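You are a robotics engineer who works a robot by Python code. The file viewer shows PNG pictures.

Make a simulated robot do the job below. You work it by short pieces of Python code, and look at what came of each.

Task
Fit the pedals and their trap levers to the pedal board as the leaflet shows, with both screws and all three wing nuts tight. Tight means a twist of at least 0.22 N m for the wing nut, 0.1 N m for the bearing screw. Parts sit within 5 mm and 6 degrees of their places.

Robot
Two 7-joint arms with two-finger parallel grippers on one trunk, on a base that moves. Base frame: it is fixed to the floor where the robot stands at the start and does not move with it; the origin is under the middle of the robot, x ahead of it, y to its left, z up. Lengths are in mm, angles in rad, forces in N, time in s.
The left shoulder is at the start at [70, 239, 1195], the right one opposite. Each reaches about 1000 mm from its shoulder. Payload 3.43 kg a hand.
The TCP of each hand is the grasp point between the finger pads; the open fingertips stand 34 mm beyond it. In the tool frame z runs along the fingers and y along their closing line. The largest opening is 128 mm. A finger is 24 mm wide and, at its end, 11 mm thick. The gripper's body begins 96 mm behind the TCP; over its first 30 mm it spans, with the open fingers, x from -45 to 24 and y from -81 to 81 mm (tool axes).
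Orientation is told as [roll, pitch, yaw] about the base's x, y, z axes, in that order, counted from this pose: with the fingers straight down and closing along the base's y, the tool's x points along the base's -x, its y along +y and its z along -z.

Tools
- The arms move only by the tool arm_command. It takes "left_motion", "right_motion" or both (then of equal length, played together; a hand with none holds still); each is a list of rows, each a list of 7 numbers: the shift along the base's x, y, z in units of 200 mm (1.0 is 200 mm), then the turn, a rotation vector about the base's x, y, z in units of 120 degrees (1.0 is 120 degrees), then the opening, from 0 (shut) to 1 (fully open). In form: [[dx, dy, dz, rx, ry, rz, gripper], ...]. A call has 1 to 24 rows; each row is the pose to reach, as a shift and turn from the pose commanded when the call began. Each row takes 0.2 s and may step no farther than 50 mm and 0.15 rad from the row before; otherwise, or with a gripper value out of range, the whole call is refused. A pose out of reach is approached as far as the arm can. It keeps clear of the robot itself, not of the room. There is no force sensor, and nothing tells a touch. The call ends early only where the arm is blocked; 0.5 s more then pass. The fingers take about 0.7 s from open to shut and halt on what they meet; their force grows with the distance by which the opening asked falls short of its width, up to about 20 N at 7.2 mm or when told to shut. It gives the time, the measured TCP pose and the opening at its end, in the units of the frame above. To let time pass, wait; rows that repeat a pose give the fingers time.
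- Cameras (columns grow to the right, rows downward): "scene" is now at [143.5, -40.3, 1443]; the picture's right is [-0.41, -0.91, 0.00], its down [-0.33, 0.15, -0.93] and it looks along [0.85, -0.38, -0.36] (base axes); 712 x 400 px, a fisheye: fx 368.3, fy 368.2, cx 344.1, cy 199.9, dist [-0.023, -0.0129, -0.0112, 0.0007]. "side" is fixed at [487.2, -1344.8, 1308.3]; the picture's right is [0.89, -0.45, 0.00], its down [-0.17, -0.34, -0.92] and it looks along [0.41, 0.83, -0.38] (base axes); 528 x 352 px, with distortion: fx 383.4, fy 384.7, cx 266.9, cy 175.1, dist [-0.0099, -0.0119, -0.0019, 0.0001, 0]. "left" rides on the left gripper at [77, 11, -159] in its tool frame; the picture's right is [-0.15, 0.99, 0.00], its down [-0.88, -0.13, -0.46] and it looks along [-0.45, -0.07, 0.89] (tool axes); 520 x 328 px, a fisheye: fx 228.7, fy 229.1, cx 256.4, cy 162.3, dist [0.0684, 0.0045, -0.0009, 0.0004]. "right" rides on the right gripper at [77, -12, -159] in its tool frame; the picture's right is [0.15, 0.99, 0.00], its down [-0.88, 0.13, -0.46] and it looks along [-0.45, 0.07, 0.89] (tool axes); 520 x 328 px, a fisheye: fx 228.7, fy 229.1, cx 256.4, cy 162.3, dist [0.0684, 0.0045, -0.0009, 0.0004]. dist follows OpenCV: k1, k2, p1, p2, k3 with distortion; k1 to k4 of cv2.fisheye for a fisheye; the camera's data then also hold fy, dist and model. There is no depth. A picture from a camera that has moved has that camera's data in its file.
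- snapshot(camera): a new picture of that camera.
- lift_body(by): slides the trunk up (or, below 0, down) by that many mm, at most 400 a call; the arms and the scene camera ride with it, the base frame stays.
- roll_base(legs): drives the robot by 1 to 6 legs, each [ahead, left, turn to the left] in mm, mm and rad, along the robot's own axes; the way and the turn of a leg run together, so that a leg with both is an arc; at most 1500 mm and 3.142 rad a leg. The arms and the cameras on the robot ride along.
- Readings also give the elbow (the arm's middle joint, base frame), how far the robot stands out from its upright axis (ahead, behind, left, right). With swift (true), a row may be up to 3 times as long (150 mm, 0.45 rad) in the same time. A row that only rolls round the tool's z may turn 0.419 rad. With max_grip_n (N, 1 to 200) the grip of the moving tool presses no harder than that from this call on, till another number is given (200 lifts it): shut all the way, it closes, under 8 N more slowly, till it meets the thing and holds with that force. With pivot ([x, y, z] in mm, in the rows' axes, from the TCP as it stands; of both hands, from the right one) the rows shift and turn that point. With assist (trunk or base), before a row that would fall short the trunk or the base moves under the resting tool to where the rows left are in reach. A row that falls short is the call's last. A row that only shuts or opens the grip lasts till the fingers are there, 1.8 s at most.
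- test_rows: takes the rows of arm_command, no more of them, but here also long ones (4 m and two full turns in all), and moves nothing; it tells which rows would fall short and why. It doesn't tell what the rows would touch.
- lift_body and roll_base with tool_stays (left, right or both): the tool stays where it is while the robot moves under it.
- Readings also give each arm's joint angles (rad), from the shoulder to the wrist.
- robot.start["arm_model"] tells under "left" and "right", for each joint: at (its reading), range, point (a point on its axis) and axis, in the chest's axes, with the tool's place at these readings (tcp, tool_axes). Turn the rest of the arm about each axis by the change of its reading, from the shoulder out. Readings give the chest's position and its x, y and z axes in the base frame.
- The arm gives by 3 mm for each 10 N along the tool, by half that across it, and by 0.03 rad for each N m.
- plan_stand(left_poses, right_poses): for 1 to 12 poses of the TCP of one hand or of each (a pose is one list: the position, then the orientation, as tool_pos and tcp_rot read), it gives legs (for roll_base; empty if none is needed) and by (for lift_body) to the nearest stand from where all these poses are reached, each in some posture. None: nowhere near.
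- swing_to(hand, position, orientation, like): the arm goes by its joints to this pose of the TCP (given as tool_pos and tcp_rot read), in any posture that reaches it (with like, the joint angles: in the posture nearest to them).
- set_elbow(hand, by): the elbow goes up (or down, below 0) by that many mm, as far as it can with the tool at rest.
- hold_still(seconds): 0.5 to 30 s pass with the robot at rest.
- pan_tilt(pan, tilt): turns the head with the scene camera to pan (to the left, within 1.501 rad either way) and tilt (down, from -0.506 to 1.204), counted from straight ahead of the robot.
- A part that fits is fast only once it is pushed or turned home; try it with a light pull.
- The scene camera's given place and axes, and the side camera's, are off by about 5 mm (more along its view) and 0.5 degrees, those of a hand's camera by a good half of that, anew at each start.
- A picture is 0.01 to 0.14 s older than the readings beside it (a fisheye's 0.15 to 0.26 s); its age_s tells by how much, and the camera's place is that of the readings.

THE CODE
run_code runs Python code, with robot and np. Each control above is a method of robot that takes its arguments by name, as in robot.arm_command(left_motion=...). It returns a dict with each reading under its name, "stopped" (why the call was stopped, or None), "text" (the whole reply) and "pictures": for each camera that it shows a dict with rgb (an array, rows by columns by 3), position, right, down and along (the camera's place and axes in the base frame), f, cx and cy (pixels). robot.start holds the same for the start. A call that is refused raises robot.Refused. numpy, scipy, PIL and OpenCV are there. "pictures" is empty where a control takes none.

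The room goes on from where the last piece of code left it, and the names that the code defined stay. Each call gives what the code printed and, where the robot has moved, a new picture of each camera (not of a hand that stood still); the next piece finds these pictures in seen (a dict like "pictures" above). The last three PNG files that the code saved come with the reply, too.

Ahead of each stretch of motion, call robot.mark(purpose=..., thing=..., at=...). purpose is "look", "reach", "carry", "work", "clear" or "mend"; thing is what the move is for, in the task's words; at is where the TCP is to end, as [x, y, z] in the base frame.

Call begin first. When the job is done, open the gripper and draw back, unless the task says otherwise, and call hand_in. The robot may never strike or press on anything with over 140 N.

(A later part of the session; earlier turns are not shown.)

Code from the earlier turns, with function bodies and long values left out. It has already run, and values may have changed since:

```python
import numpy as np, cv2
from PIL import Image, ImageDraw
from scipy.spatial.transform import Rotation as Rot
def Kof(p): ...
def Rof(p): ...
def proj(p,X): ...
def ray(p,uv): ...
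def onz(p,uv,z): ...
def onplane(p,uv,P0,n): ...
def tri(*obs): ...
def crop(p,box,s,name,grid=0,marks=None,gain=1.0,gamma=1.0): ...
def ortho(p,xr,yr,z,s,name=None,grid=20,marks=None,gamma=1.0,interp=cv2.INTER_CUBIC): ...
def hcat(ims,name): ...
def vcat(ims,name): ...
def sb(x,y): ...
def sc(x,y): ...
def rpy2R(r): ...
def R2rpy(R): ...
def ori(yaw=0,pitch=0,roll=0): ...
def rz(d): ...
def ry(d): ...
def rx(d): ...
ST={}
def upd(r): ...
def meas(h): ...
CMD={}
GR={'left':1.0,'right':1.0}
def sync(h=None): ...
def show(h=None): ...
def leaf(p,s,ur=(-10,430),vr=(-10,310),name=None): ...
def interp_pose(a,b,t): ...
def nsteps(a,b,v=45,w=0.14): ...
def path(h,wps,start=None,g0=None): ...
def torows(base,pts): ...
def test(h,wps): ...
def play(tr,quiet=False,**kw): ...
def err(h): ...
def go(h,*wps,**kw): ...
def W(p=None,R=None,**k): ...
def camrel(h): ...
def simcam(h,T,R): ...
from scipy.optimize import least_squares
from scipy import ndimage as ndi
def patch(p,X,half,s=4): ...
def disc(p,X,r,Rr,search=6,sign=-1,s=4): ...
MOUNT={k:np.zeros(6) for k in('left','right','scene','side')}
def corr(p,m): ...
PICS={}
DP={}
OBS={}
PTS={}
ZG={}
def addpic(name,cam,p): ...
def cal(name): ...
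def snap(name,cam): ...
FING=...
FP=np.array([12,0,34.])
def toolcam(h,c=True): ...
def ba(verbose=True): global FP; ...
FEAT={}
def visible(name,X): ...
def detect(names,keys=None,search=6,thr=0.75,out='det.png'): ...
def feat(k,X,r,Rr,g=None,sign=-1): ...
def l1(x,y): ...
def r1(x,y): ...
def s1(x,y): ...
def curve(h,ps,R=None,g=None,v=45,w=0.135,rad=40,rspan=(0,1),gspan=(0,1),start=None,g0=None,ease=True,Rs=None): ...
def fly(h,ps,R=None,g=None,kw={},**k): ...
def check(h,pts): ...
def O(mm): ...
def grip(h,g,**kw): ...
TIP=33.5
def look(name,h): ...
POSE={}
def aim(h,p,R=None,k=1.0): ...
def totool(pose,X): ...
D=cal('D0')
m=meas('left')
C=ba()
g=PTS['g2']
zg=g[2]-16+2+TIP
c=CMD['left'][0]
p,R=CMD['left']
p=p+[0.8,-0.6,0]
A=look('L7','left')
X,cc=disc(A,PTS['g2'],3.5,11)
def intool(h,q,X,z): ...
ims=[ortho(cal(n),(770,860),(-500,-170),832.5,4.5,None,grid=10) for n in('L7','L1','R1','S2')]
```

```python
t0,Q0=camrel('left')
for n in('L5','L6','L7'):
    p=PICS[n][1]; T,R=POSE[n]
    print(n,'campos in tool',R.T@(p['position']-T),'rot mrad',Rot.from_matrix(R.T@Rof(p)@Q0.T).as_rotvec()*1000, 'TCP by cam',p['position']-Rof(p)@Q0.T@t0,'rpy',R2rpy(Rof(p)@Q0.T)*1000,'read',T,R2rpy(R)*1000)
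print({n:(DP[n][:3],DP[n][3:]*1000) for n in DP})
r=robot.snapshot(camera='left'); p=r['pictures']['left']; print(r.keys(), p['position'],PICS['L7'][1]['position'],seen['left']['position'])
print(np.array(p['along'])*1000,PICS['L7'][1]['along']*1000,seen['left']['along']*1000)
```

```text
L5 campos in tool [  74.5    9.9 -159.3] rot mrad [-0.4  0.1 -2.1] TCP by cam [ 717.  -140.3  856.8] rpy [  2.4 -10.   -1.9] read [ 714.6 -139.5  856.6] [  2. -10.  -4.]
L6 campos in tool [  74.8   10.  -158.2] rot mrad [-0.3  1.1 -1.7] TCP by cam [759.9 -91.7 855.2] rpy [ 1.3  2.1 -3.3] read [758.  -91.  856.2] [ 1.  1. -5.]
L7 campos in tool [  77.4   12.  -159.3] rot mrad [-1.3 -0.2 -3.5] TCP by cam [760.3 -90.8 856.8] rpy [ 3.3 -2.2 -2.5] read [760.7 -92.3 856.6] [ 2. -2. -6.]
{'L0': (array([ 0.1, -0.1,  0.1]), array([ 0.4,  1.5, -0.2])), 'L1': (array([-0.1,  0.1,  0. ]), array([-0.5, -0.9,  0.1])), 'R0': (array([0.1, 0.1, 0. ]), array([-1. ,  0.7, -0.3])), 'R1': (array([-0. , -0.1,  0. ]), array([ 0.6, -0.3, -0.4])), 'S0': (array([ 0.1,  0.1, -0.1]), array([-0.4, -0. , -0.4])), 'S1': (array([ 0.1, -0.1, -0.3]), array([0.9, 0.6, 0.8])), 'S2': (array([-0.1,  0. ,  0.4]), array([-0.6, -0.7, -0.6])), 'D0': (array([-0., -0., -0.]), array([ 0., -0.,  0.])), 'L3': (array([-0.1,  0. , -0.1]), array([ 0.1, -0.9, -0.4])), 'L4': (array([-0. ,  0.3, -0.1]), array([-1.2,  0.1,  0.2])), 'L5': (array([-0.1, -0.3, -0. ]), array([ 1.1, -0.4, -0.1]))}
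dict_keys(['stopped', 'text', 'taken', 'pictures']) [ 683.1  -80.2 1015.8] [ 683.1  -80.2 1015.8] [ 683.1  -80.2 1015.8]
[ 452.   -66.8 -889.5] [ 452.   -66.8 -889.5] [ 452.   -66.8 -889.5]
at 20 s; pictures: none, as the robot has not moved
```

```python
src=open('lib4.py').read().replace("np.array([.25]*3+[.001]*3)*(1e-2 if cam=='side' else 2 if cam=='scene' else 1)","np.array([.8]*3+[.0015]*3)*(1e-2 if cam=='side' else 1.2 if cam=='scene' else 1)")
i=src.index('def ba('); j=src.index('FEAT={}'); exec(src[i:j]); open('lib4.py','w').write(src)
def fuse(name):
    h,p=PICS[name]; T,R=POSE[name]; q=simcam(h,T,R)
    M=interp_pose((np.asarray(p['position']),Rof(p)),(q['position'],Rof(q)),0.5)
    p=dict(p); p.update(position=M[0],right=M[1][:,0],down=M[1][:,1],along=M[1][:,2]); PICS[name]=(h,p); DP.pop(name,None)
for n in('L5','L6','L7'): fuse(n)
def look(name,h,wait=0.5):
    if wait: upd(robot.hold_still(seconds=wait))
    snap(name,h); POSE[name]=meas(h); fuse(name); return cal(name)
def tcp(name):
    """true TCP pose at that picture, from the fitted camera"""
    h=PICS[name][0]; q=cal(name); c=toolcam(h); R=Rof(q)@Rof(c).T; return q['position']-R@c['position'],R
FEAT.pop('g2'); FEAT.pop('la_pad')
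for k in [k for k in OBS if k[1]=='la_pad']: OBS.pop(k)
detect(['L6','L7'],search=5,thr=0.85,out=None); C=ba()
for n in('L4','L5','L6','L7'): print(n,tcp(n)[0],R2rpy(tcp(n)[1])*1000)
def strip(names,pts,half=14,s=7,out='a.png',gamma=1.0,stretch=True):
    rows=[]
    for k,X in pts.items():
        row=[]
        for n in names:
            P=patch(cal(n),X,half,s)
            if stretch:
                lo,hi=np.percentile(P,0.5),np.percentile(P,99.9); P=(P-lo)/(hi-lo+1e-6)*255
            im=Image.fromarray((255*(np.clip(P,0,255)/255)**gamma).astype(np.uint8)); D=ImageDraw.Draw(im); c=half*s
            D.text((1,0),n+' '+k,fill='cyan')
            for a in range(-int(half)//5*5,int(half)+1,5):
                for b in range(-int(half)//5*5,int(half)+1,5): D.point([(c+a*s,c+b*s)],fill='blue')
            D.line([c-4,c,c+4,c],fill='magenta'); D.line([c,c-4,c,c+4],fill='magenta'); row.append(im)
        Wd=sum(i.width+3 for i in row); o=Image.new('RGB',(Wd,row[0].height)); x=0
        for i in row: o.paste(i,(x,0)); x+=i.width+3
        rows.append(o)
    return vcat(rows,out)
strip(['L5','L6','L7','L4','L1','R1','S1','D0'],{'dL':[791.5,-191.5,838],'p1':[821.5,-236.5,838],'p2':[821.5,-332.5,838],'p3':[821.5,-428,838],'dR':[791,-473,838]})
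```

```text
left [-1.   0.9  1.5] [-0.2, 0.35, 0.05] +- [0.4 0.5 1.2] [0.1, 0.09, 0.08]
right [ 0.8 -2.9  4.6] [-0.09, 0.15, -0.1] +- [0.4 0.5 1.1] [0.11, 0.1, 0.08]
scene [ 4.  -0.4 -0.8] [-0.13, -0.02, -0.15] +- [1.3 1.5 1.3] [0.11, 0.11, 0.09]
side [-1.8 -0.2 -3.3] [0.1, -0.06, 0.18] +- [3.1 3.3 2.7] [0.17, 0.15, 0.13]
finger [11.6  1.3 33.5] cost 26.7 n 360
{'L0': 0.12, 'L1': 0.1, 'R0': 0.08, 'R1': 0.1, 'S0': 0.08, 'S1': 0.1, 'S2': 0.13, 'D0': 0.1, 'L4': 0.08, 'L5': 0.04, 'L6': 0.04, 'L7': 0.05, 'left': 0.2, 'right': 0.28}
L4 [ 716.3 -138.   915.2] [-0.5  4.2  3.6]
L5 [ 715.9 -140.3  856.6] [ 1.8 -9.9 -3. ]
L6 [758.6 -90.6 856.1] [ 1.8  1.6 -3.4]
L7 [760.1 -92.  856.2] [ 2.4 -1.9 -3.6]
at 20 s; pictures: a.png
```

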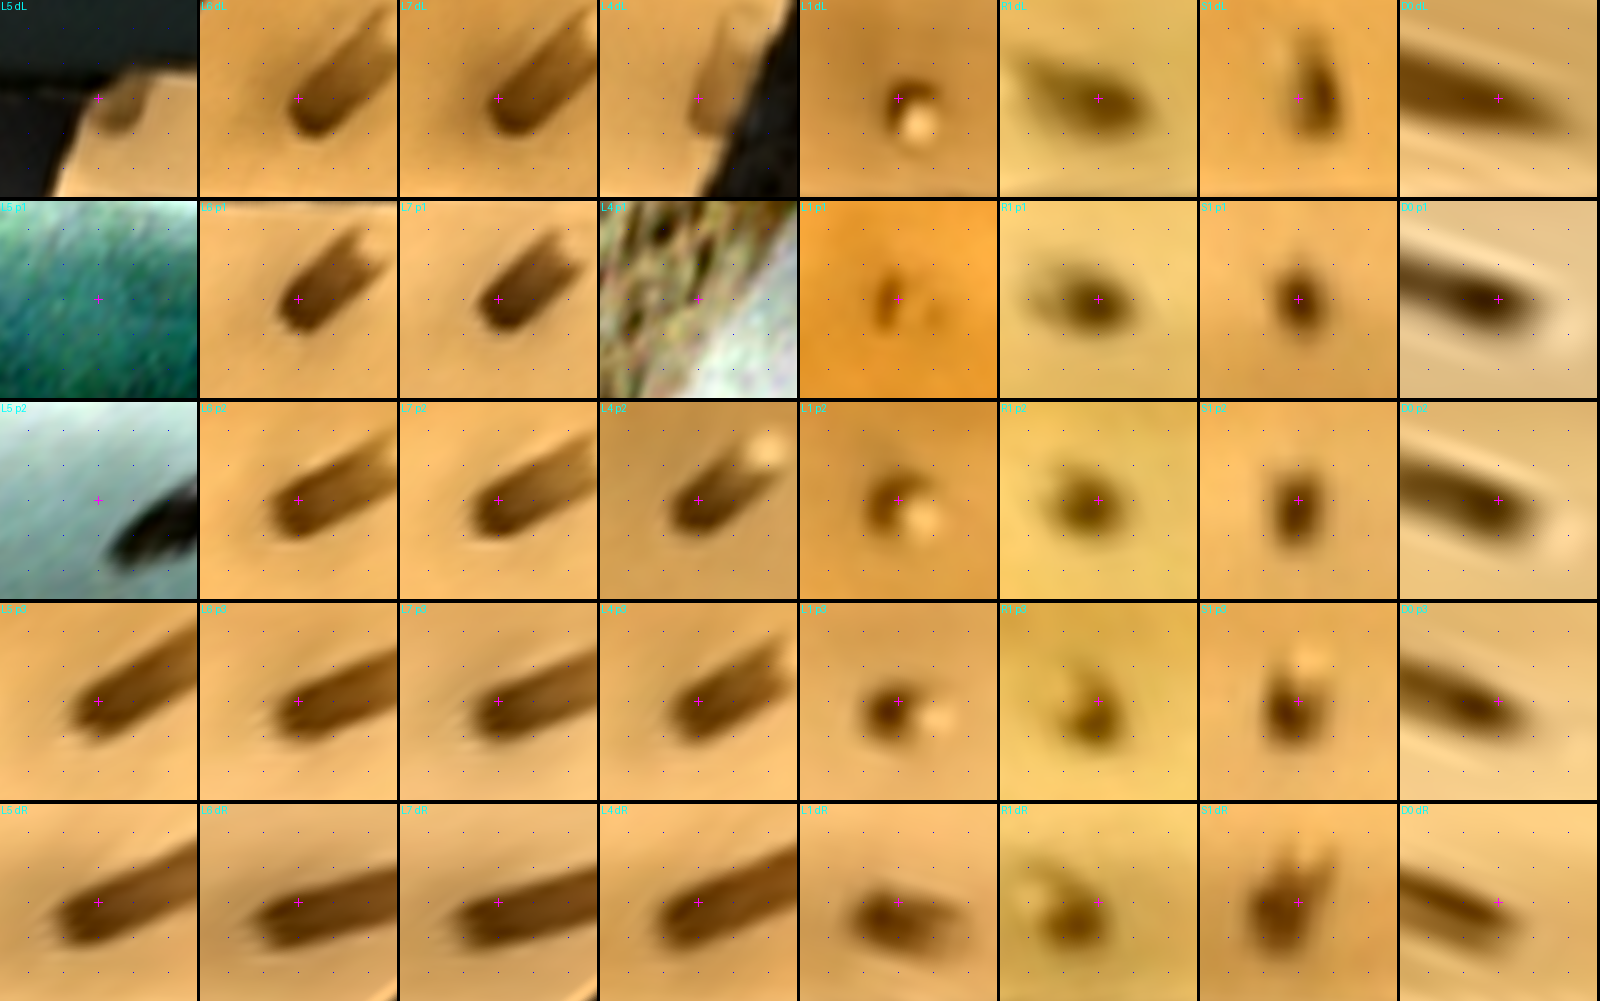

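```python
lib7=r'''
from scipy.optimize import minimize
def rays(p,U,V):
    d=np.asarray(p['dist'],float); x=(U-p['cx'])/p['f']; y=(V-p['cy'])/p['fy']
    if p['model']=='fisheye':
        td=np.hypot(x,y); th=td.copy()
        for i in range(8):
            th-=(th*(1+d[0]*th**2+d[1]*th**4+d[2]*th**6+d[3]*th**8)-td)/(1+3*d[0]*th**2+5*d[1]*th**4+7*d[2]*th**6+9*d[3]*th**8)
        s=np.sin(th)/np.maximum(td,1e-9); v=np.stack([x*s,y*s,np.cos(th)],-1)
    else:
        u=cv2.undistortPoints(np.stack([U,V],-1).reshape(-1,1,2).astype(float),Kof(p),d).reshape(U.shape+(2,)); v=np.concatenate([u,np.ones(U.shape+(1,))],-1)
    return v@Rof(p).T
def fitcyl(q,X,r,h,search=3,free=False,margin=3,dbg=None):
    X=np.array(X,float); a=np.linspace(0,6.283,12)
    ring=np.concatenate([np.stack([X[0]+(r+search)*np.cos(a),X[1]+(r+search)*np.sin(a),X[2]+0*a+z],1) for z in(0,h)])
    uv=proj(q,ring); u0,v0=np.floor(uv.min(0)-margin).astype(int); u1,v1=np.ceil(uv.max(0)+margin).astype(int)
    H,Wd=q['rgb'].shape[:2]
    if u0<0 or v0<0 or u1>=Wd or v1>=H: return X,0.,r,h
    img=q['rgb'][v0:v1,u0:u1].astype(float); ss=4
    U,V=np.meshgrid(u0-.5+(np.arange((u1-u0)*ss)+.5)/ss,v0-.5+(np.arange((v1-v0)*ss)+.5)/ss)
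    D=rays(q,U,V); o=np.asarray(q['position']); dxy=D[...,:2]/-D[...,2:3]; B=o[:2]+dxy*(o[2]-X[2])
    e=np.linalg.norm(X-o)/q['f']/ss; dd=np.maximum((dxy**2).sum(-1),1e-9)
    def down(m): m=ndi.gaussian_filter(m,0.55*ss); return m.reshape(v1-v0,ss,u1-u0,ss).mean((1,3)).ravel()
    gu,gv=np.meshgrid(np.linspace(-1,1,u1-u0),np.linspace(-1,1,v1-v0)); base=[np.ones(gu.size),gu.ravel(),gv.ravel()]
    Y=img.reshape(-1,3); A0=np.stack(base,1); tot=((Y-A0@np.linalg.lstsq(A0,Y,rcond=None)[0])**2).sum()
    def f(x,ret=False):
        c=x[:2]; rr,hh=(x[2],x[3]) if len(x)>2 else (r,h)
        w=B-c; t=np.clip((w*dxy).sum(-1)/dd,0,hh); dv=w-dxy*t[...,None]; d=np.linalg.norm(dv,axis=-1)
        al=np.clip((rr-d)/e+.5,0,1); top=np.clip((rr-np.linalg.norm(w-dxy*hh,axis=-1))/e+.5,0,1); side=np.clip(al-top,0,1)
        ao=np.exp(-(np.linalg.norm(w,axis=-1)/(3*rr))**2)*(1-al)
        A=np.stack(base+[down(side),down(top),down(side*t/hh),down(ao)],1)
        co=np.linalg.solve(A.T@A+np.diag([0,0,0,.01,.01,.3,.3]),A.T@Y); res=((Y-A@co)**2).sum()/tot
        return (A@co).reshape(img.shape) if ret else res
    g=np.arange(-search,search+.01,1.5) if search>=1.5 else [0]
    x0=min([X[:2]+[a,b] for a in g for b in g],key=f)
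    if free: x0=np.r_[x0,r,h]
    s=minimize(f,x0,method='Nelder-Mead',options=dict(xatol=0.03,fatol=1e-5,initial_simplex=np.vstack([x0,x0+np.eye(len(x0))*0.6])))
    if dbg is not None: dbg.append(np.clip(np.vstack([img,f(s.x,True)]),0,255).astype(np.uint8))
    return np.r_[s.x[:2],X[2]],1-s.fun,(s.x[2] if free else r),(s.x[3] if free else h)
CYL={}
def cyl(k,X,r,h,g=None):
    PTS[k]=np.array(X,float); CYL[k]=(r,h)
    if g: ZG[k]=g
def detcyl(names,keys=None,search=3,thr=0.85,verbose=True):
    for n in names:
        q=cal(n); o=[]
        for k in keys or CYL:
            if not visible(n,PTS[k]): continue
            X,c,_,_=fitcyl(q,PTS[k],*CYL[k],search=search)
            ok=c>thr and np.linalg.norm(X-PTS[k])<search+1
            if ok: OBS[(n,k)]=(*proj(q,X),0.35)
            else: OBS.pop((n,k),None)
            o.append('%s%s %s %.2f'%(k,'' if ok else '(no)',(X-PTS[k])[:2],c))
        if verbose: print(n,'; '.join(o))
'''
open('lib7.py','w').write(lib7); exec(lib7)
G={'p1':[819.8,-236.7,837],'p2':[819.5,-332.3,837],'p3':[819.3,-427.8,837],'dL':[789.3,-193.3,837],'dR':[788.7,-471,837]}
for k,X in G.items():
    for n in('L6','L7','L4'):
        X2,c,r_,h_=fitcyl(cal(n),X,3,11 if k[0]=='p' else 16,free=True); print(k,n,X2,round(c,3),round(r_,2),round(h_,1))
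```

```text
p1 L6 [ 821.4 -238.9  837. ] 0.451 4.36 12.7
p1 L7 [ 821.3 -238.6  837. ] 0.708 3.92 12.2
p1 L4 [ 809.1 -243.6  837. ] 0.496 7.29 35.5
p2 L6 [ 820.6 -334.   837. ] 0.96 3.95 11.3
p2 L7 [ 820.5 -334.   837. ] 0.958 3.89 11.6
p2 L4 [ 820.7 -333.4  837. ] 0.957 3.77 11.2
p3 L6 [ 820.5 -431.   837. ] 0.975 3.92 11.0
p3 L7 [ 820.2 -430.3  837. ] 0.975 3.91 11.0
p3 L4 [ 820.4 -429.4  837. ] 0.973 3.91 11.1
dL L6 [ 790.6 -194.7  837. ] 0.941 4.09 19.4
dL L7 [ 790.5 -194.6  837. ] 0.947 4.02 19.3
dL L4 [ 795.5 -195.   837. ] 0.53 4.8 19.1
dR L6 [ 788.7 -471.   837. ] 0.0 3 16
dR L7 [ 788.7 -471.   837. ] 0.0 3 16
dR L4 [ 788.7 -472.4  837. ] 0.957 4.04 14.4
at 20 s; pictures: none, as the robot has not moved
```

```python
for k,X in {'p1':[820.8,-238,837],'p2':[820.5,-333.5,837],'p3':[820.3,-429,837]}.items(): cyl(k,X,3.9,11,'board')
for k,X in {'dL':[790.5,-194.5,837],'dR':[789.5,-472.4,837]}.items(): cyl(k,X,4,19,'board')
detcyl(['L4','L5','L6','L7','L1','R1','S1','S2','L0','R0','D0'],thr=0.88)
C=ba()
for k in CYL: print(k,PTS[k],C.get(k))
held=np.array([1.8,0.1,19.5+16])   # felt's bottom centre in the tool
robot.mark(purpose='carry',thing='green felt',at=[PTS['p1'][0]+1.8,PTS['p1'][1],PTS['p1'][2]+36])
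c=CMD['left'][0]; t=PTS['p1']+[0,0,11+14]-ori(0)@held
fly('left',[[c[0],c[1],915],[t[0],t[1],915],t],ori(0),rad=30)
A=look('L8','left'); detect(['L8'],search=4,thr=0.85,out=None); detcyl(['L8'])
```

```text
L4 p1(no) [ 17.9 -10.6] 0.33; p2 [ 0.4 -0. ] 0.95; p3 [ 0.2 -0.5] 0.97; dL(no) [ 8.3 -2.6] 0.53; dR(no) [-0.8  0. ] 0.82
L5 dL(no) [-14.1  -3. ] 0.71
L6 p1(no) [ 1.4 -1.4] 0.32; p2 [ 0.1 -0.5] 0.96; p3 [ 0.3 -2. ] 0.97; dL [ 0.1 -0.1] 0.93; dR(no) [0. 0.] 0.00
L7 p1(no) [ 0.6 -0.9] 0.43; p2 [ 0.1 -0.7] 0.95; p3 [-0.1 -1.3] 0.97; dL [ 0.1 -0.2] 0.94; dR(no) [0. 0.] 0.00
L1 p1(no) [-0.1  0.5] 0.79; p2(no) [0.  0.7] 0.77; p3 [-0.6  1. ] 0.94; dL(no) [-1.1  0.7] 0.45; dR(no) [-0.8  2. ] 0.75
R1 p1 [-0.3  1.8] 0.92; p2 [0.1 2.4] 0.91; p3 [-0.9  2. ] 0.92; dL(no) [0.  1.3] 0.35; dR(no) [-1.1  2.2] 0.68
S1 p1(no) [0.4 1.2] 0.83; p2 [-0.6  1.1] 0.90; p3 [-0.4  1.7] 0.94; dL(no) [0.3 0.3] 0.87; dR [-0.9  1.9] 0.93
S2 p1(no) [0.4 1.4] 0.84; p2 [-0.   0.9] 0.90; p3 [-0.7  1.3] 0.92; dL [-1.   0.9] 0.95; dR [-1.8  1.8] 0.91
L0 p1(no) [ 11.  -22.2] 0.29; p2(no) [0.4 0.3] 0.85; p3 [0.2 0.1] 0.90; dL(no) [ 12.6 -21. ] 0.28; dR(no) [-1.   2.1] 0.40
R0 p2(no) [4.8 1.1] 0.31; p3(no) [2.5 0. ] 0.24; dL(no) [-2.1  0.1] 0.49; dR(no) [-1.7  1.9] 0.46
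D0 p1(no) [0.1 3.5] 0.81; p2(no) [-0.3  2.8] 0.86; p3(no) [-0.3  3.1] 0.83; dL(no) [-0.3  1.2] 0.34; dR(no) [-0.8  4. ] 0.32
left [-1.   0.9  1.5] [-0.18, 0.37, 0.05] +- [0.3 0.5 1.2] [0.1, 0.08, 0.07]
right [ 0.8 -2.9  4.6] [-0.09, 0.16, -0.1] +- [0.4 0.5 1.1] [0.11, 0.1, 0.08]
scene [ 3.9 -0.7 -0.8] [-0.14, -0.01, -0.15] +- [1.3 1.5 1.3] [0.11, 0.11, 0.09]
side [-1.7 -0.  -3.3] [0.11, -0.06, 0.19] +- [3.1 3.3 2.7] [0.17, 0.15, 0.13]
finger [11.6  1.3 33.5] cost 29.2 n 405
{'L0': 0.12, 'L1': 0.1, 'R0': 0.07, 'R1': 0.11, 'S0': 0.08, 'S1': 0.11, 'S2': 0.14, 'D0': 0.1, 'L4': 0.08, 'L5': 0.04, 'L6': 0.07, 'L7': 0.05, 'left': 0.2, 'right': 0.28}
p1 [ 820.1 -237.2  838.3] [1.2 1.4 1.3]
p2 [ 819.6 -332.3  838.3] [0.7 0.6 1.3]
p3 [ 819.2 -427.4  838.3] [0.8 0.6 1.3]
dL [ 789.7 -193.7  838.3] [0.7 0.5 1.3]
dR [ 787.5 -470.2  838.3] [0.9 0.8 1.3]
left pos [ 820.9 -237.1  899. ] rpy [ 0.2  0.  -0.3] w 29.2 q [1.62, 0.53, -1.77, 2.07, 1.52, -1.4, 1.54] elb [ 773.4   96.2 1198.2]
   meas-cmd [-1.   0.2  0.2] deg [0.23, -0.0, -0.34]
L8 p1(no) [-2.2  1.5] 0.48; p2 [1.4 0.3] 0.92; p3 [ 1.1 -0.4] 0.95; dL(no) [0.5 0.6] 0.68; dR(no) [1.4 0.1] 0.67
at 23 s; pictures: scene, left, side
```

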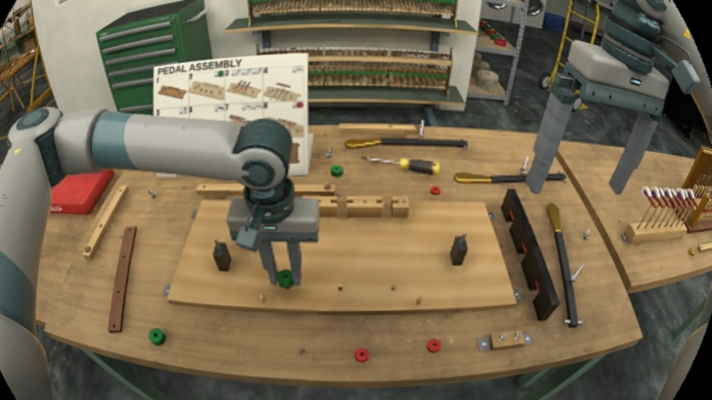

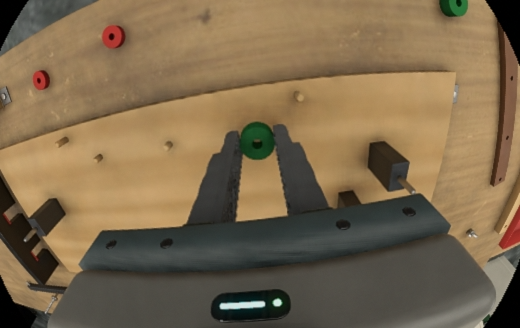

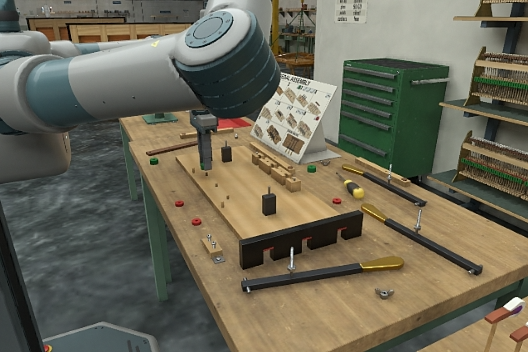

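```python
def detcyl(names,keys=None,search=3,thr=0.85,verbose=True):
    for n in names:
        q=cal(n); o=[]
        for k in keys or CYL:
            if not visible(n,PTS[k]): continue
            X,c,_,_=fitcyl(q,PTS[k],*CYL[k],search=search)
            if np.linalg.norm(X-PTS[k])>search+1: X=PTS[k]
            X,c,_,_=fitcyl(q,X,*CYL[k],search=0.5,margin=2)
            ok=c>thr and np.linalg.norm(X-PTS[k])<search+1
            if ok: OBS[(n,k)]=(*proj(q,X),0.35)
            else: OBS.pop((n,k),None)
            o.append('%s%s %s %.2f'%(k,'' if ok else '(no)',(X-PTS[k])[:2],c))
        if verbose: print(n,'; '.join(o))
detcyl(['L6','L7','L8'],thr=0.85)
C=ba(False)
for k in CYL: print(k,PTS[k],C.get(k))
print([k for k in OBS if k[0]=='L8'],tcp('L8')[0],R2rpy(tcp('L8')[1])*1000,CMD['left'][0])
def toolview(name,z,half=22,s=12,c=(0,0)):
    """picture laid on the tool's plane z; up = tool -x, left = tool +y"""
    h,p=PICS[name]; q=toolcam(h); q['rgb']=p['rgb']
    return ortho(q,(c[0]-half,c[0]+half),(c[1]-half,c[1]+half),z,s,None,grid=5,gamma=0.6)
hcat([toolview('L7',19.5),toolview('L8',19.5)],'a.png')
for n in('L7','L8'):
    q=toolcam('left'); q['rgb']=PICS[n][1]['rgb']; print(disc(q,[1,0,19.5],4.2,11))
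```

```text
L6 p1(no) [ 0.5 -0.7] 0.47; p2 [-0.1  0.2] 0.96; p3 [ 0.1 -0.5] 0.98; dL [ 0. -0.] 0.94; dR(no) [0. 0.] 0.00
L7 p1 [ 0.4 -0.4] 0.96; p2 [-0.1  0. ] 0.96; p3 [-0.1 -0.1] 0.98; dL [ 0. -0.] 0.94; dR(no) [0. 0.] 0.00
L8 p1(no) [-1.8  0.7] 0.62; p2 [1.3 0.2] 0.93; p3 [ 1.  -0.4] 0.94; dL(no) [0.4 0.7] 0.70; dR [1.3 0. ] 0.95
p1 [ 820.5 -237.4  838.4] [0.8 0.6 1.3]
p2 [ 819.9 -332.2  838.3] [0.7 0.5 1.3]
p3 [ 819.4 -427.5  838.4] [0.7 0.6 1.3]
dL [ 789.8 -193.7  838.3] [0.7 0.5 1.3]
dR [ 788.  -470.1  838.3] [0.8 0.7 1.3]
[('L8', 'r1'), ('L8', 'r2'), ('L8', 'cap2'), ('L8', 'cap3'), ('L8', 'p2'), ('L8', 'p3'), ('L8', 'dR')] [ 820.2 -236.9  898.8] [ 2.6 -0.9 -3.5] [ 821.9 -237.3  898.8]
(array([ 2. ,  0.1, 19.5]), 0.9418261051177979)
(array([ 0.7, -0.2, 19.5]), 0.7277852892875671)
at 23 s; pictures: a.png
```

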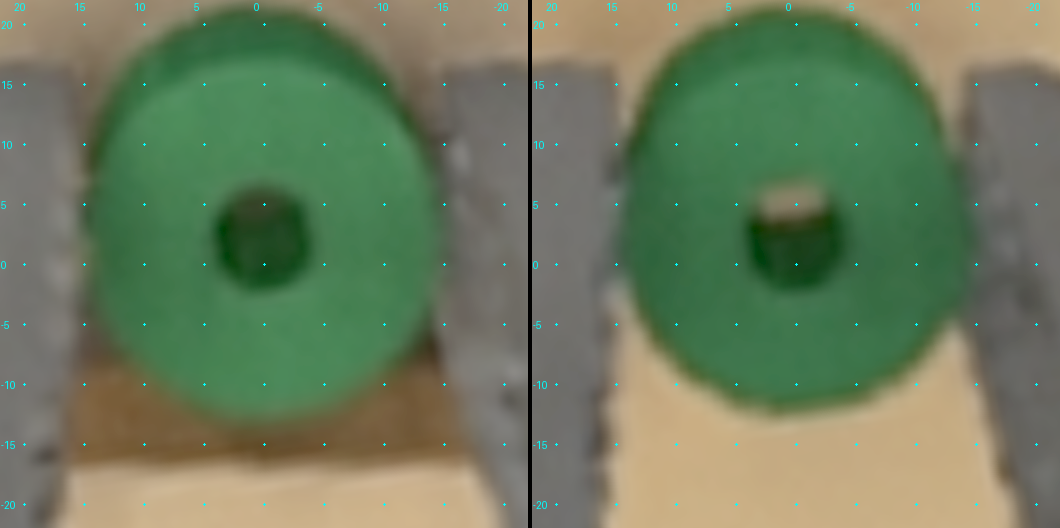

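```python
lib8=r'''
def locate(name,search=4,verbose=True,skip=()):
    """pose of one picture from the fixed landmarks"""
    cam,p=PICS[name]
    detect([name],keys=[k for k in FEAT if k not in skip] or None,search=search,thr=0.85,out=None)
    ck=[k for k in CYL if k not in skip]
    if ck: detcyl([name],keys=ck,search=search-1,verbose=False)
    ks=[k[1] for k in OBS if k[0]==name]
    if not ks: print(name,'no landmarks'); return
    X=np.array([PTS[k] for k in ks]); o=np.array([OBS[(name,k)] for k in ks]); q0=corr(p,MOUNT[cam])
    def f(d):
        e=(proj(corr(q0,d),X)-o[:,:2])/o[:,2:]; e=e/np.sqrt(np.sqrt(1+(e*e).sum(1,keepdims=True)/4))
        return np.r_[e.ravel(),d/np.array([.8]*3+[.0015]*3)]
    s=least_squares(f,np.zeros(6),x_scale=[1,1,1,.002,.002,.002]); DP[name]=s.x
    e=np.linalg.norm(proj(cal(name),X)-o[:,:2],axis=1)
    if verbose:
        print(name,'marks',{k:round(float(a),1) for k,a in zip(ks,e)})
        if cam in FING: T=tcp(name); print('   tcp',T[0],'rpy',np.round(np.degrees(R2rpy(T[1])),2).tolist(),'cmd',CMD[cam][0])
def see(name,h,**k):
    look(name,h); locate(name,**k); return cal(name)
def where(name,loc):
    T,R=tcp(name); return T+R@np.asarray(loc,float)
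def gone(*ks):
    for k in ks: FEAT.pop(k,None); CYL.pop(k,None)
def shift(h,d,v=15,g=None,R=None,n=1,**kw): return go(h,W(None,R,d=d,v=v,n=n,g=GR[h] if g is None else g),**kw)
'''
open('lib8.py','w').write(lib8); exec(lib8)
held=np.array([2.1,0,35.5]); P1=PTS['p1'].copy(); P1[:2]=[820.4,-237.3]; CYL.pop('p1')
d=P1+[0,0,13.5]-where('L8',held); print(d)
shift('left',d,v=8)
see('L9','left'); print(P1-where('L9',held))
```

```text
[  2.3  -0.5 -11.5]
left pos [ 824.  -237.6  886. ] rpy [ 0.1  0.  -0.3] w 29.2 q [1.6, 0.52, -1.78, 2.06, 1.49, -1.39, 1.53] elb [ 776.1   89.9 1189.4]
   meas-cmd [-0.2  0.2 -1.3] deg [0.11, -0.0, -0.34]
L9 marks {'r1': 0.0, 'r2': 0.1, 'cap3': 0.2, 'p2': 0.1, 'p3': 0.1, 'dR': 0.2}
   tcp [ 822.7 -237.1  886.9] rpy [0.15, -0.03, -0.21] cmd [ 824.2 -237.8  887.3]
[ -0.2  -0.3 -13.1]
at 24 s; pictures: scene, left, side
```

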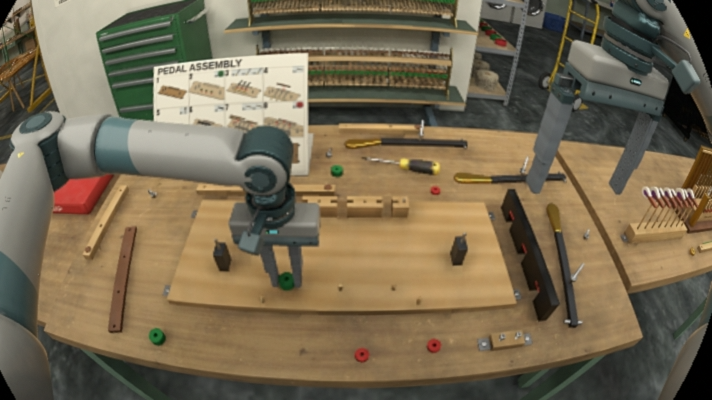

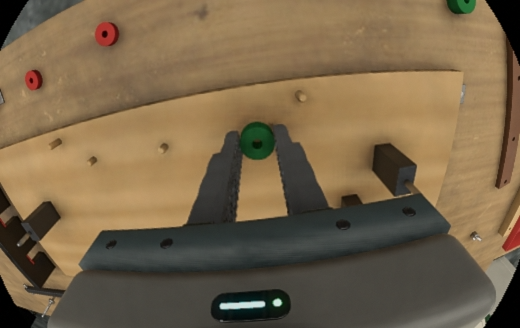

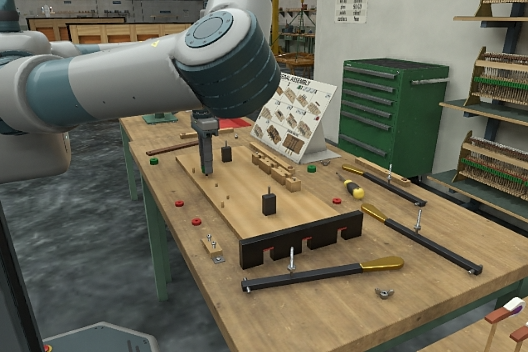

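```python
shift('left',[-0.2,-0.3,-13.3],v=4)
see('L10','left'); print(P1-where('L10',held))
hcat([toolview('L9',19.5),toolview('L10',19.5),crop(snap('d','side'),(190,155,230,195),13,None)],'a.png')
```

```text
left pos [ 822.8 -236.6  875.5] rpy [ 0.1  0.  -0.2] w 29.2 q [1.57, 0.52, -1.79, 2.05, 1.47, -1.38, 1.53] elb [ 773.7   91.5 1183.9]
   meas-cmd [-1.2  1.5  1.5] deg [0.11, -0.0, -0.23]
L10 marks {'r1': 0.2, 'r2': 0.2, 'cap3': 0.0, 'p2': 0.4, 'p3': 0.1, 'dR': 0.1}
   tcp [ 822.8 -236.8  874.4] rpy [0.11, -0.12, -0.2] cmd [ 824.  -238.1  874. ]
[-0.4 -0.6 -0.5]
at 26 s; pictures: scene, left, side, a.png
```

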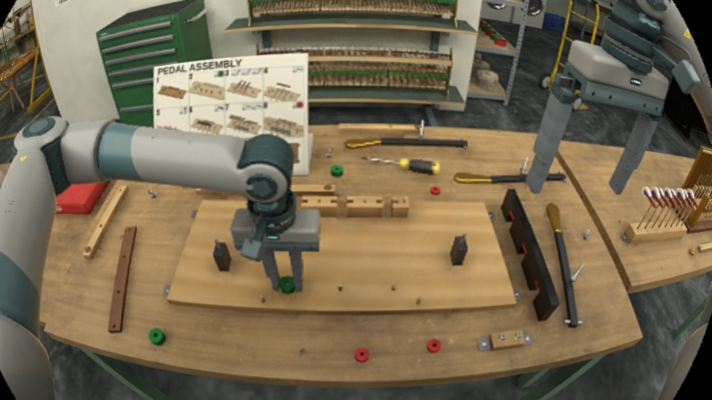

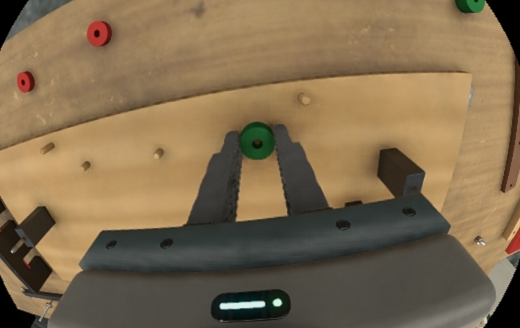

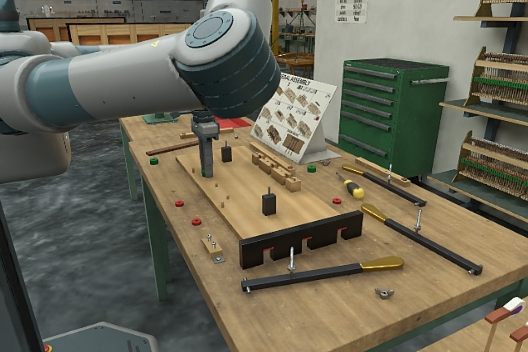

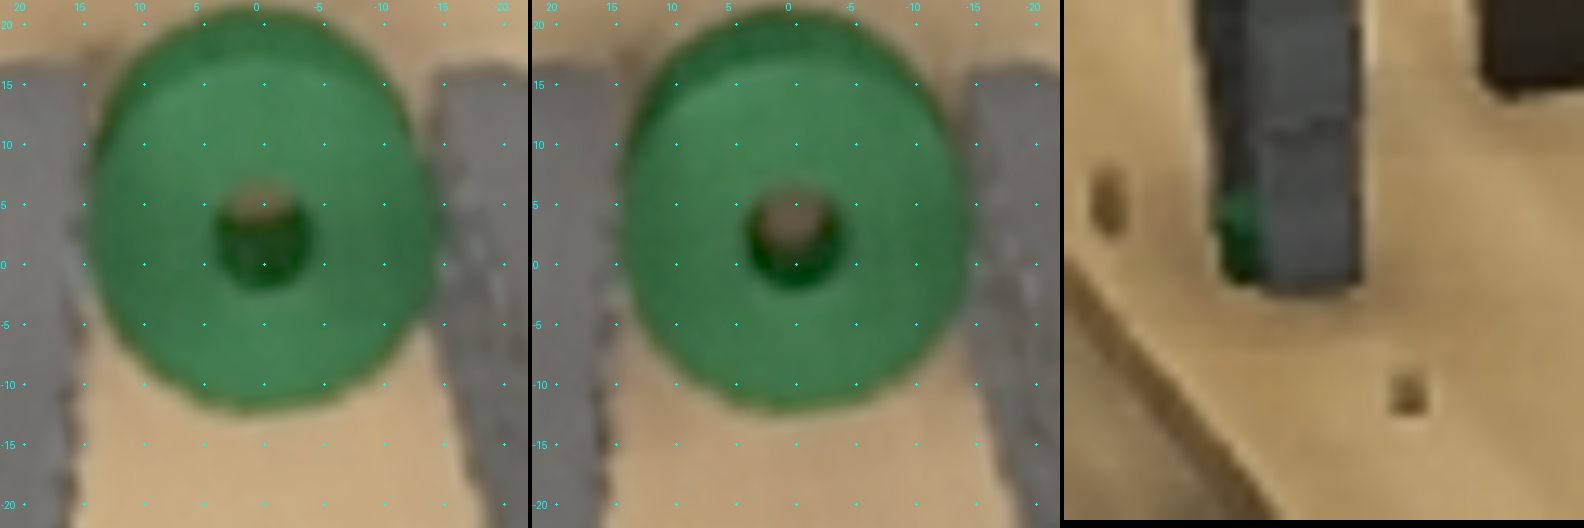

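```python
shift('left',[0,0,-1.2],quiet=True)
robot.mark(purpose='clear',thing='green felt',at=list(CMD['left'][0]+[0,0,40]))
grip('left',O(48),quiet=True)
g=PTS['g1']; zg=g[2]-16+2+TIP; c=CMD['left'][0]
robot.mark(purpose='reach',thing='green felt',at=[g[0],g[1],zg])
pts=curve('left',[[c[0],c[1],925],[g[0]+1,g[1]-1,925],[g[0]+1,g[1]-1,878]],rad=35)
if check('left',pts):
    play({'left':pts}); see('L11','left'); print(totool(tcp('L11'),g))
```

```text
10 rows: every row is in reach
left pos [698.    0.1 879.8] rpy [ 0.1  0.  -0.3] w 48.2 q [1.62, 1.24, -1.89, 2.46, 1.37, -1.39, 1.23] elb [ 556.7  300.1 1186.1]
   meas-cmd [-2.4  0.4  1.8] deg [0.11, -0.0, -0.34]
L11 marks {'g1': 0.1, 'r1': 0.2, 'cap0': 0.1, 'cap1': 0.1}
   tcp [699.8   0.7 878.9] rpy [0.14, -0.04, -0.23] cmd [700.4  -0.3 878. ]
[ 0.5 -0.1 42.5]
at 31 s; pictures: scene, left, side
```

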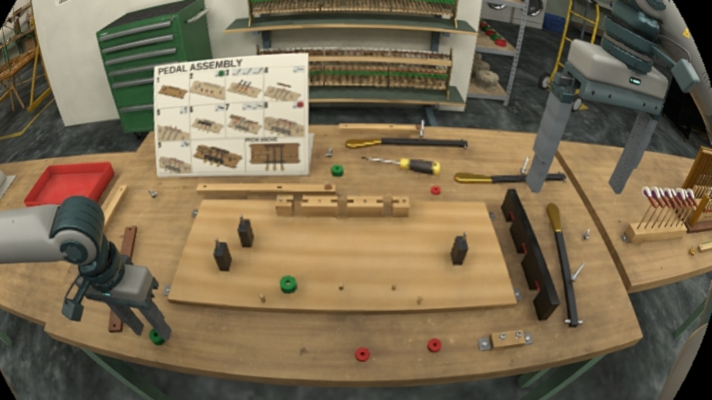

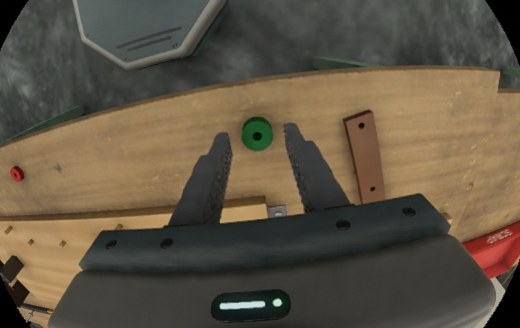

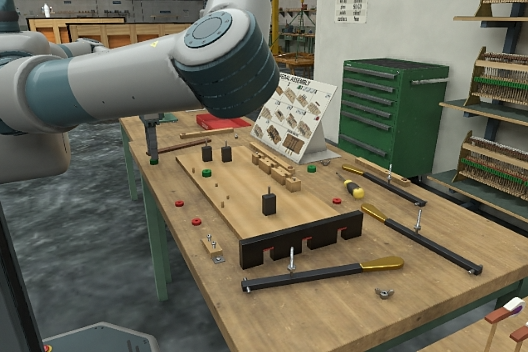

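```python
def tcam(name):
    h,p=PICS[name]; q=toolcam(h); q['rgb']=p['rgb']; return q
def closeon(h,ws,n=5):
    p,R=CMD[h]; return play({h:[(p,R,O(w)) for w in ws]},max_grip_n=n,quiet=True)
feat('gp1',P1+[0,0,16],3.5,11); 
d=g+[0,0,0]-where('L11',[0,0,19.5]); fly('left',[CMD['left'][0]+d],g=O(42))
closeon('left',(36,32,28,28)); see('L12','left',skip=('g1',)); print(ST['left_grip_width'])
zt=tcp('L12')[0][2]-g[2]; X,cc=disc(tcam('L12'),[0,0,zt],4.2,11); print(X,cc); gone('g1')
assert 28.2<ST['left_grip_width']<30.5 and cc>0.85
held=X+[0,0,16]; P2=PTS['p2'].copy()
robot.mark(purpose='carry',thing='green felt',at=list(P2-ori(0)@held))
c=CMD['left'][0]; t=P2+[0,0,11+5]-ori(0)@held+[1.3,-0.8,0]
fly('left',[[c[0],c[1],925],[t[0],t[1],925],t],ori(0),rad=35)
see('L13','left',skip=('p2',)); print(P2-where('L13',held))
hcat([toolview('L12',zt),toolview('L13',zt)],'a.png')
```

```text
left pos [697.9   0.6 857.5] rpy [ 0.1  0.  -0.3] w 42.2 q [1.57, 1.23, -1.91, 2.44, 1.3, -1.35, 1.23] elb [ 558.1  298.3 1174.6]
   meas-cmd [-2.   0.9  2.5] deg [0.11, -0.0, -0.34]
L12 marks {'cap0': 0.0}
   tcp [697.9   0.7 855.3] rpy [0.1, 0.13, -0.24] cmd [699.9  -0.3 855. ]
30.1
[-1.5 -0.2 18.9] 0.9563612341880798
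left pos [ 819.2 -331.9  890.3] rpy [ 0.1  0.1 -0.2] w 29.7 q [1.6, 0.3, -1.76, 1.94, 1.53, -1.4, 1.64] elb [ 805.3    0.9 1188.3]
   meas-cmd [-0.6  0.9  1.1] deg [0.06, 0.11, -0.23]
L13 marks {'r1': 0.4, 'r2': 0.3, 'p3': 0.1, 'dL': 0.2, 'dR': 0.1}
   tcp [ 819.8 -332.   890. ] rpy [0.04, 0.12, -0.19] cmd [ 819.8 -332.8  889.2]
[ -1.3  -0.1 -16.7]
at 38 s; pictures: scene, left, side, a.png
```

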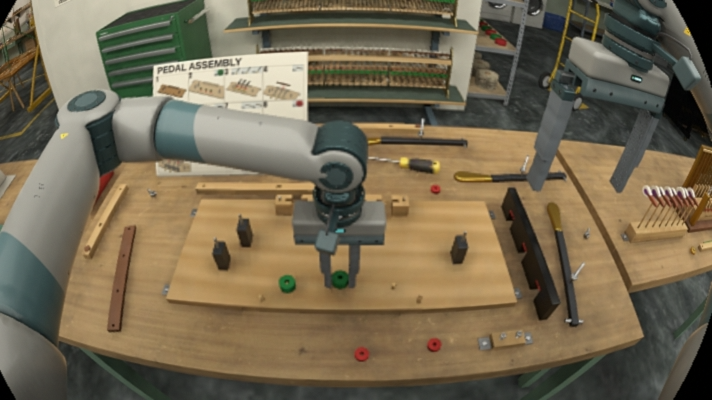

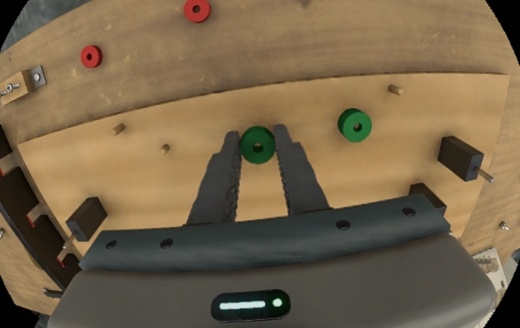

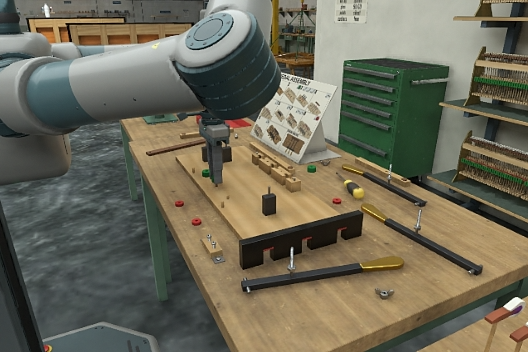

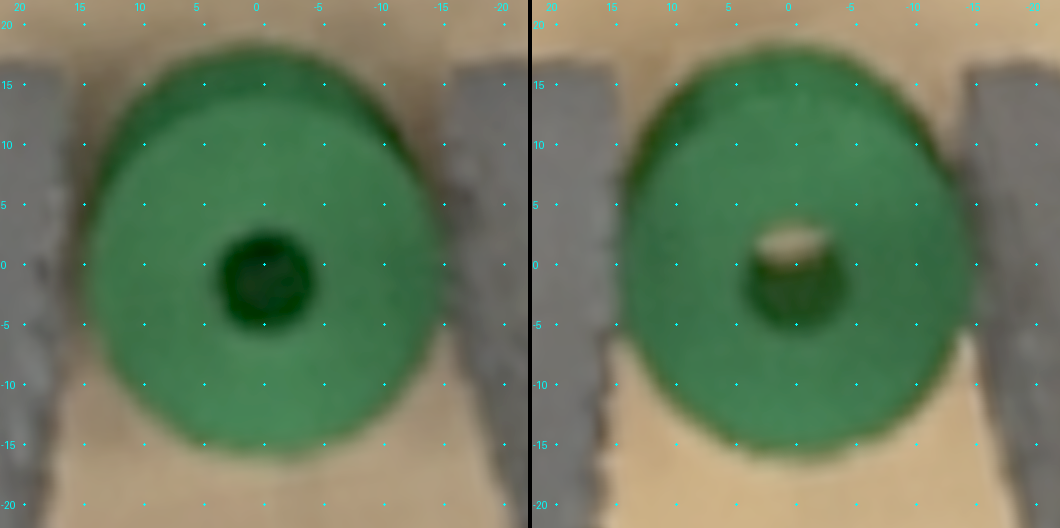

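```python
go('left',W(d=[-1.4,-0.2,-3.5],n=2),W(d=[0,0,-14],v=4))
see('L14','left',skip=('p2',)); print(P2-where('L14',held))
hcat([toolview('L13',zt),toolview('L14',zt)],'a.png')
```

```text
left pos [ 817.6 -331.2  873. ] rpy [ 0.1  0.1 -0.2] w 29.8 q [1.57, 0.3, -1.77, 1.94, 1.5, -1.38, 1.64] elb [ 808.     3.2 1173.8]
   meas-cmd [-0.8  1.8  1.3] deg [0.06, 0.06, -0.23]
L14 marks {'r2': 0.1, 'gp1': 1.0, 'p3': 0.0, 'dL': 0.6, 'dR': 0.1}
   tcp [ 817.9 -331.5  872.6] rpy [-0.14, 0.13, -0.13] cmd [ 818.4 -333.   871.7]
[ 0.6 -0.4  0.6]
at 40 s; pictures: scene, left, side, a.png
```

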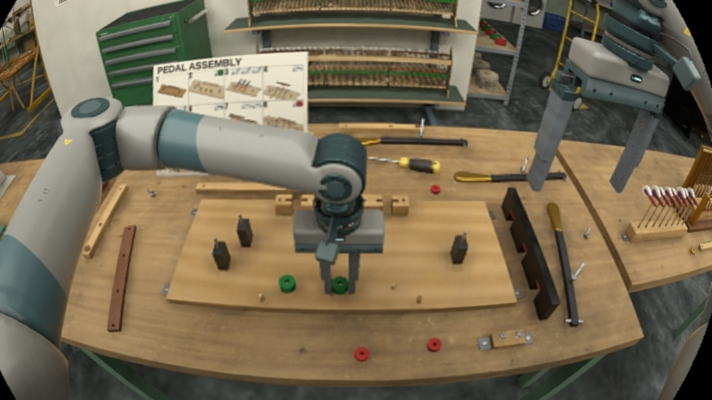

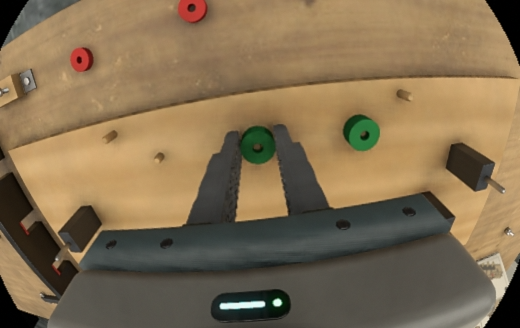

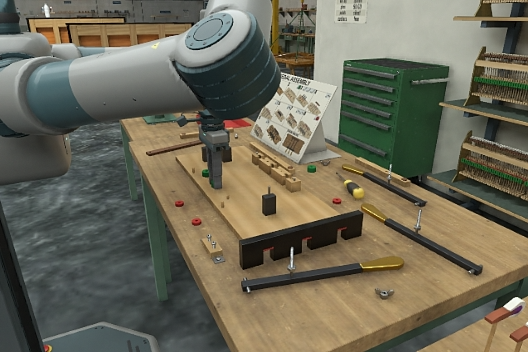

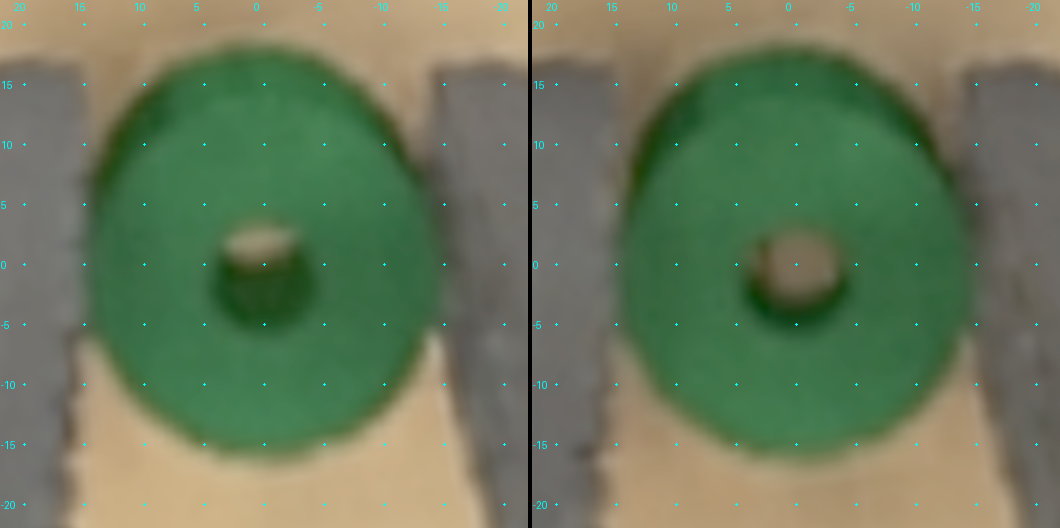

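```python
gone('gp1','p2')
for k in [k for k in OBS if k[1]=='gp1']: OBS.pop(k)
robot.mark(purpose='clear',thing='green felt',at=[740,20,1060])
grip('left',O(48),quiet=True); c=CMD['left'][0]
fly('left',[[c[0],c[1],1000],[740,20,1060]],rad=70)
robot.mark(purpose='reach',thing='green felt',at=[1167,-319,856])
upd(robot.lift_body(by=100)); r=upd(robot.roll_base(legs=[[200,0,0]])); print(r['stopped'],r['robot x, y, heading'])
r=upd(robot.pan_tilt(pan=0.0,tilt=1.05)); print(r['text']); sync()
```

```text
left pos [ 737.7   20.  1061.3] rpy [-0.2  0.3 -0.2] w 47.7 q [1.89, 1.23, -1.57, 2.29, 1.86, -1.73, 1.08] elb [ 552.4  296.2 1234. ]
   meas-cmd [-2.3  0.   1.3] deg [-0.17, 0.29, -0.17]
None [519.2, -335.6, 0.004]
time: 49.4
left_tool_pos: [936.8, 20.9, 1161.4]
left_tcp_rot: [-0.001, 0.003, -0.003]
left_grip_width: 47.7
left_joint angles: [1.902, 1.234, -1.581, 2.29, 1.855, -1.723, 1.072]
left_elbow: [748.0, 294.7, 1336.3]
right_tool_pos: [951.2, -624.7, 1277.4]
right_tcp_rot: [0.0, 0.001, 0.0]
right_grip_width: 128.0
right_joint angles: [1.803, 0.96, -1.122, 2.142, -1.077, 2.011, -1.817]
right_elbow: [845.4, -910.2, 1357.4]
trunk travel left (down, up): [-762.0, 178.0]
robot x, y, heading: [519.1, -335.7, 0.004]
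stands out: [483.0, 299.0, 705.0, 653.0]
chest position: [520.8, -334.6, 1280.4]
chest axes: [[1.0, 0.0019, -0.0032], [-0.0019, 1.0, -0.0003], [0.0032, 0.0003, 1.0]]
head pan, tilt: [0.0, 1.049]
at 49 s; pictures: scene, right, left, side
```

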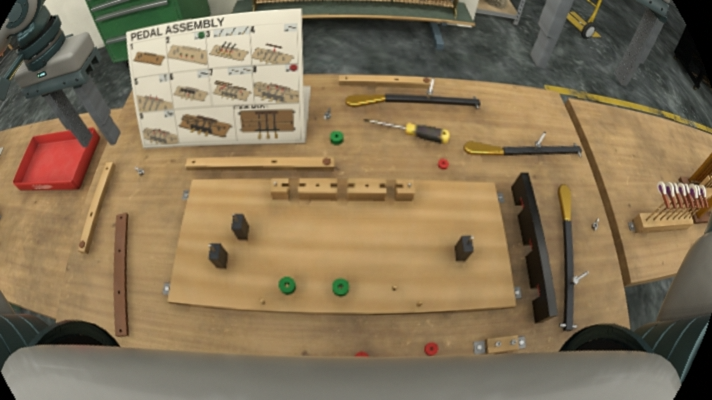

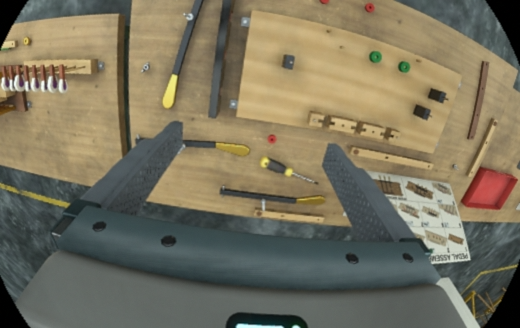

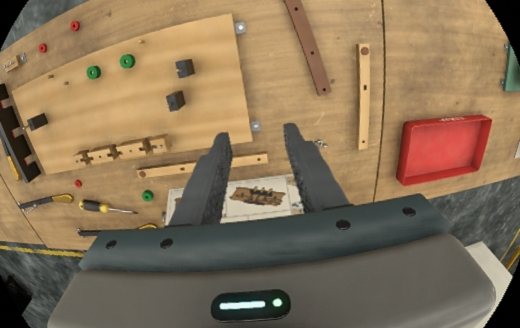

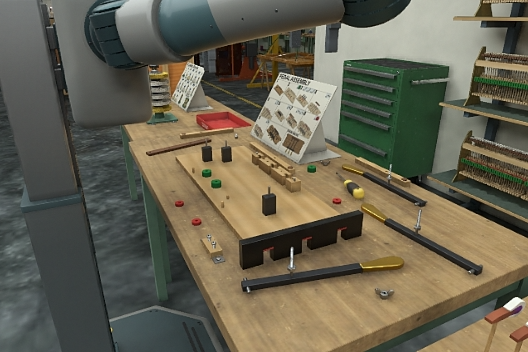

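```python
addpic('S5','scene',seen['scene']); addpic('R2','right',seen['right']); addpic('L15','left',seen['left'])
g=PTS['g3']
pts=curve('right',[[g[0],g[1]-10,1010],[g[0],g[1],900]],ori(90),O(48),rad=70,rspan=(0,0.8))
ok=check('right',pts)
test('right',[W([g[0],g[1],856],ori(90)),W([1100,-400,960]),W([819,-427,930]),W([819,-427,874])])
if ok:
    play({'right':pts}); A=look('R3','right')
    detect(['R3','R2','S5'],search=5,thr=0.85)
```

```text
16 rows: right hand would fall short: row 10, 11, 12, 13, 14, 15, 16 (row 10: joint 7 at its end (1 is at the shoulder); short by 28.0 mm and 0.105 rad; another posture of the arm reaches the last pose; with assist the robot looks for a place from which the rows are in reach)
right hand would fall short: row 1, 2, 3, 4 (row 1: joint 7 at its end (1 is at the shoulder); short by 140.0 mm and 0.384 rad; another posture of the arm reaches the last pose; with assist the robot looks for a place from which the rows are in reach)
at 49 s; pictures: scene, side
```

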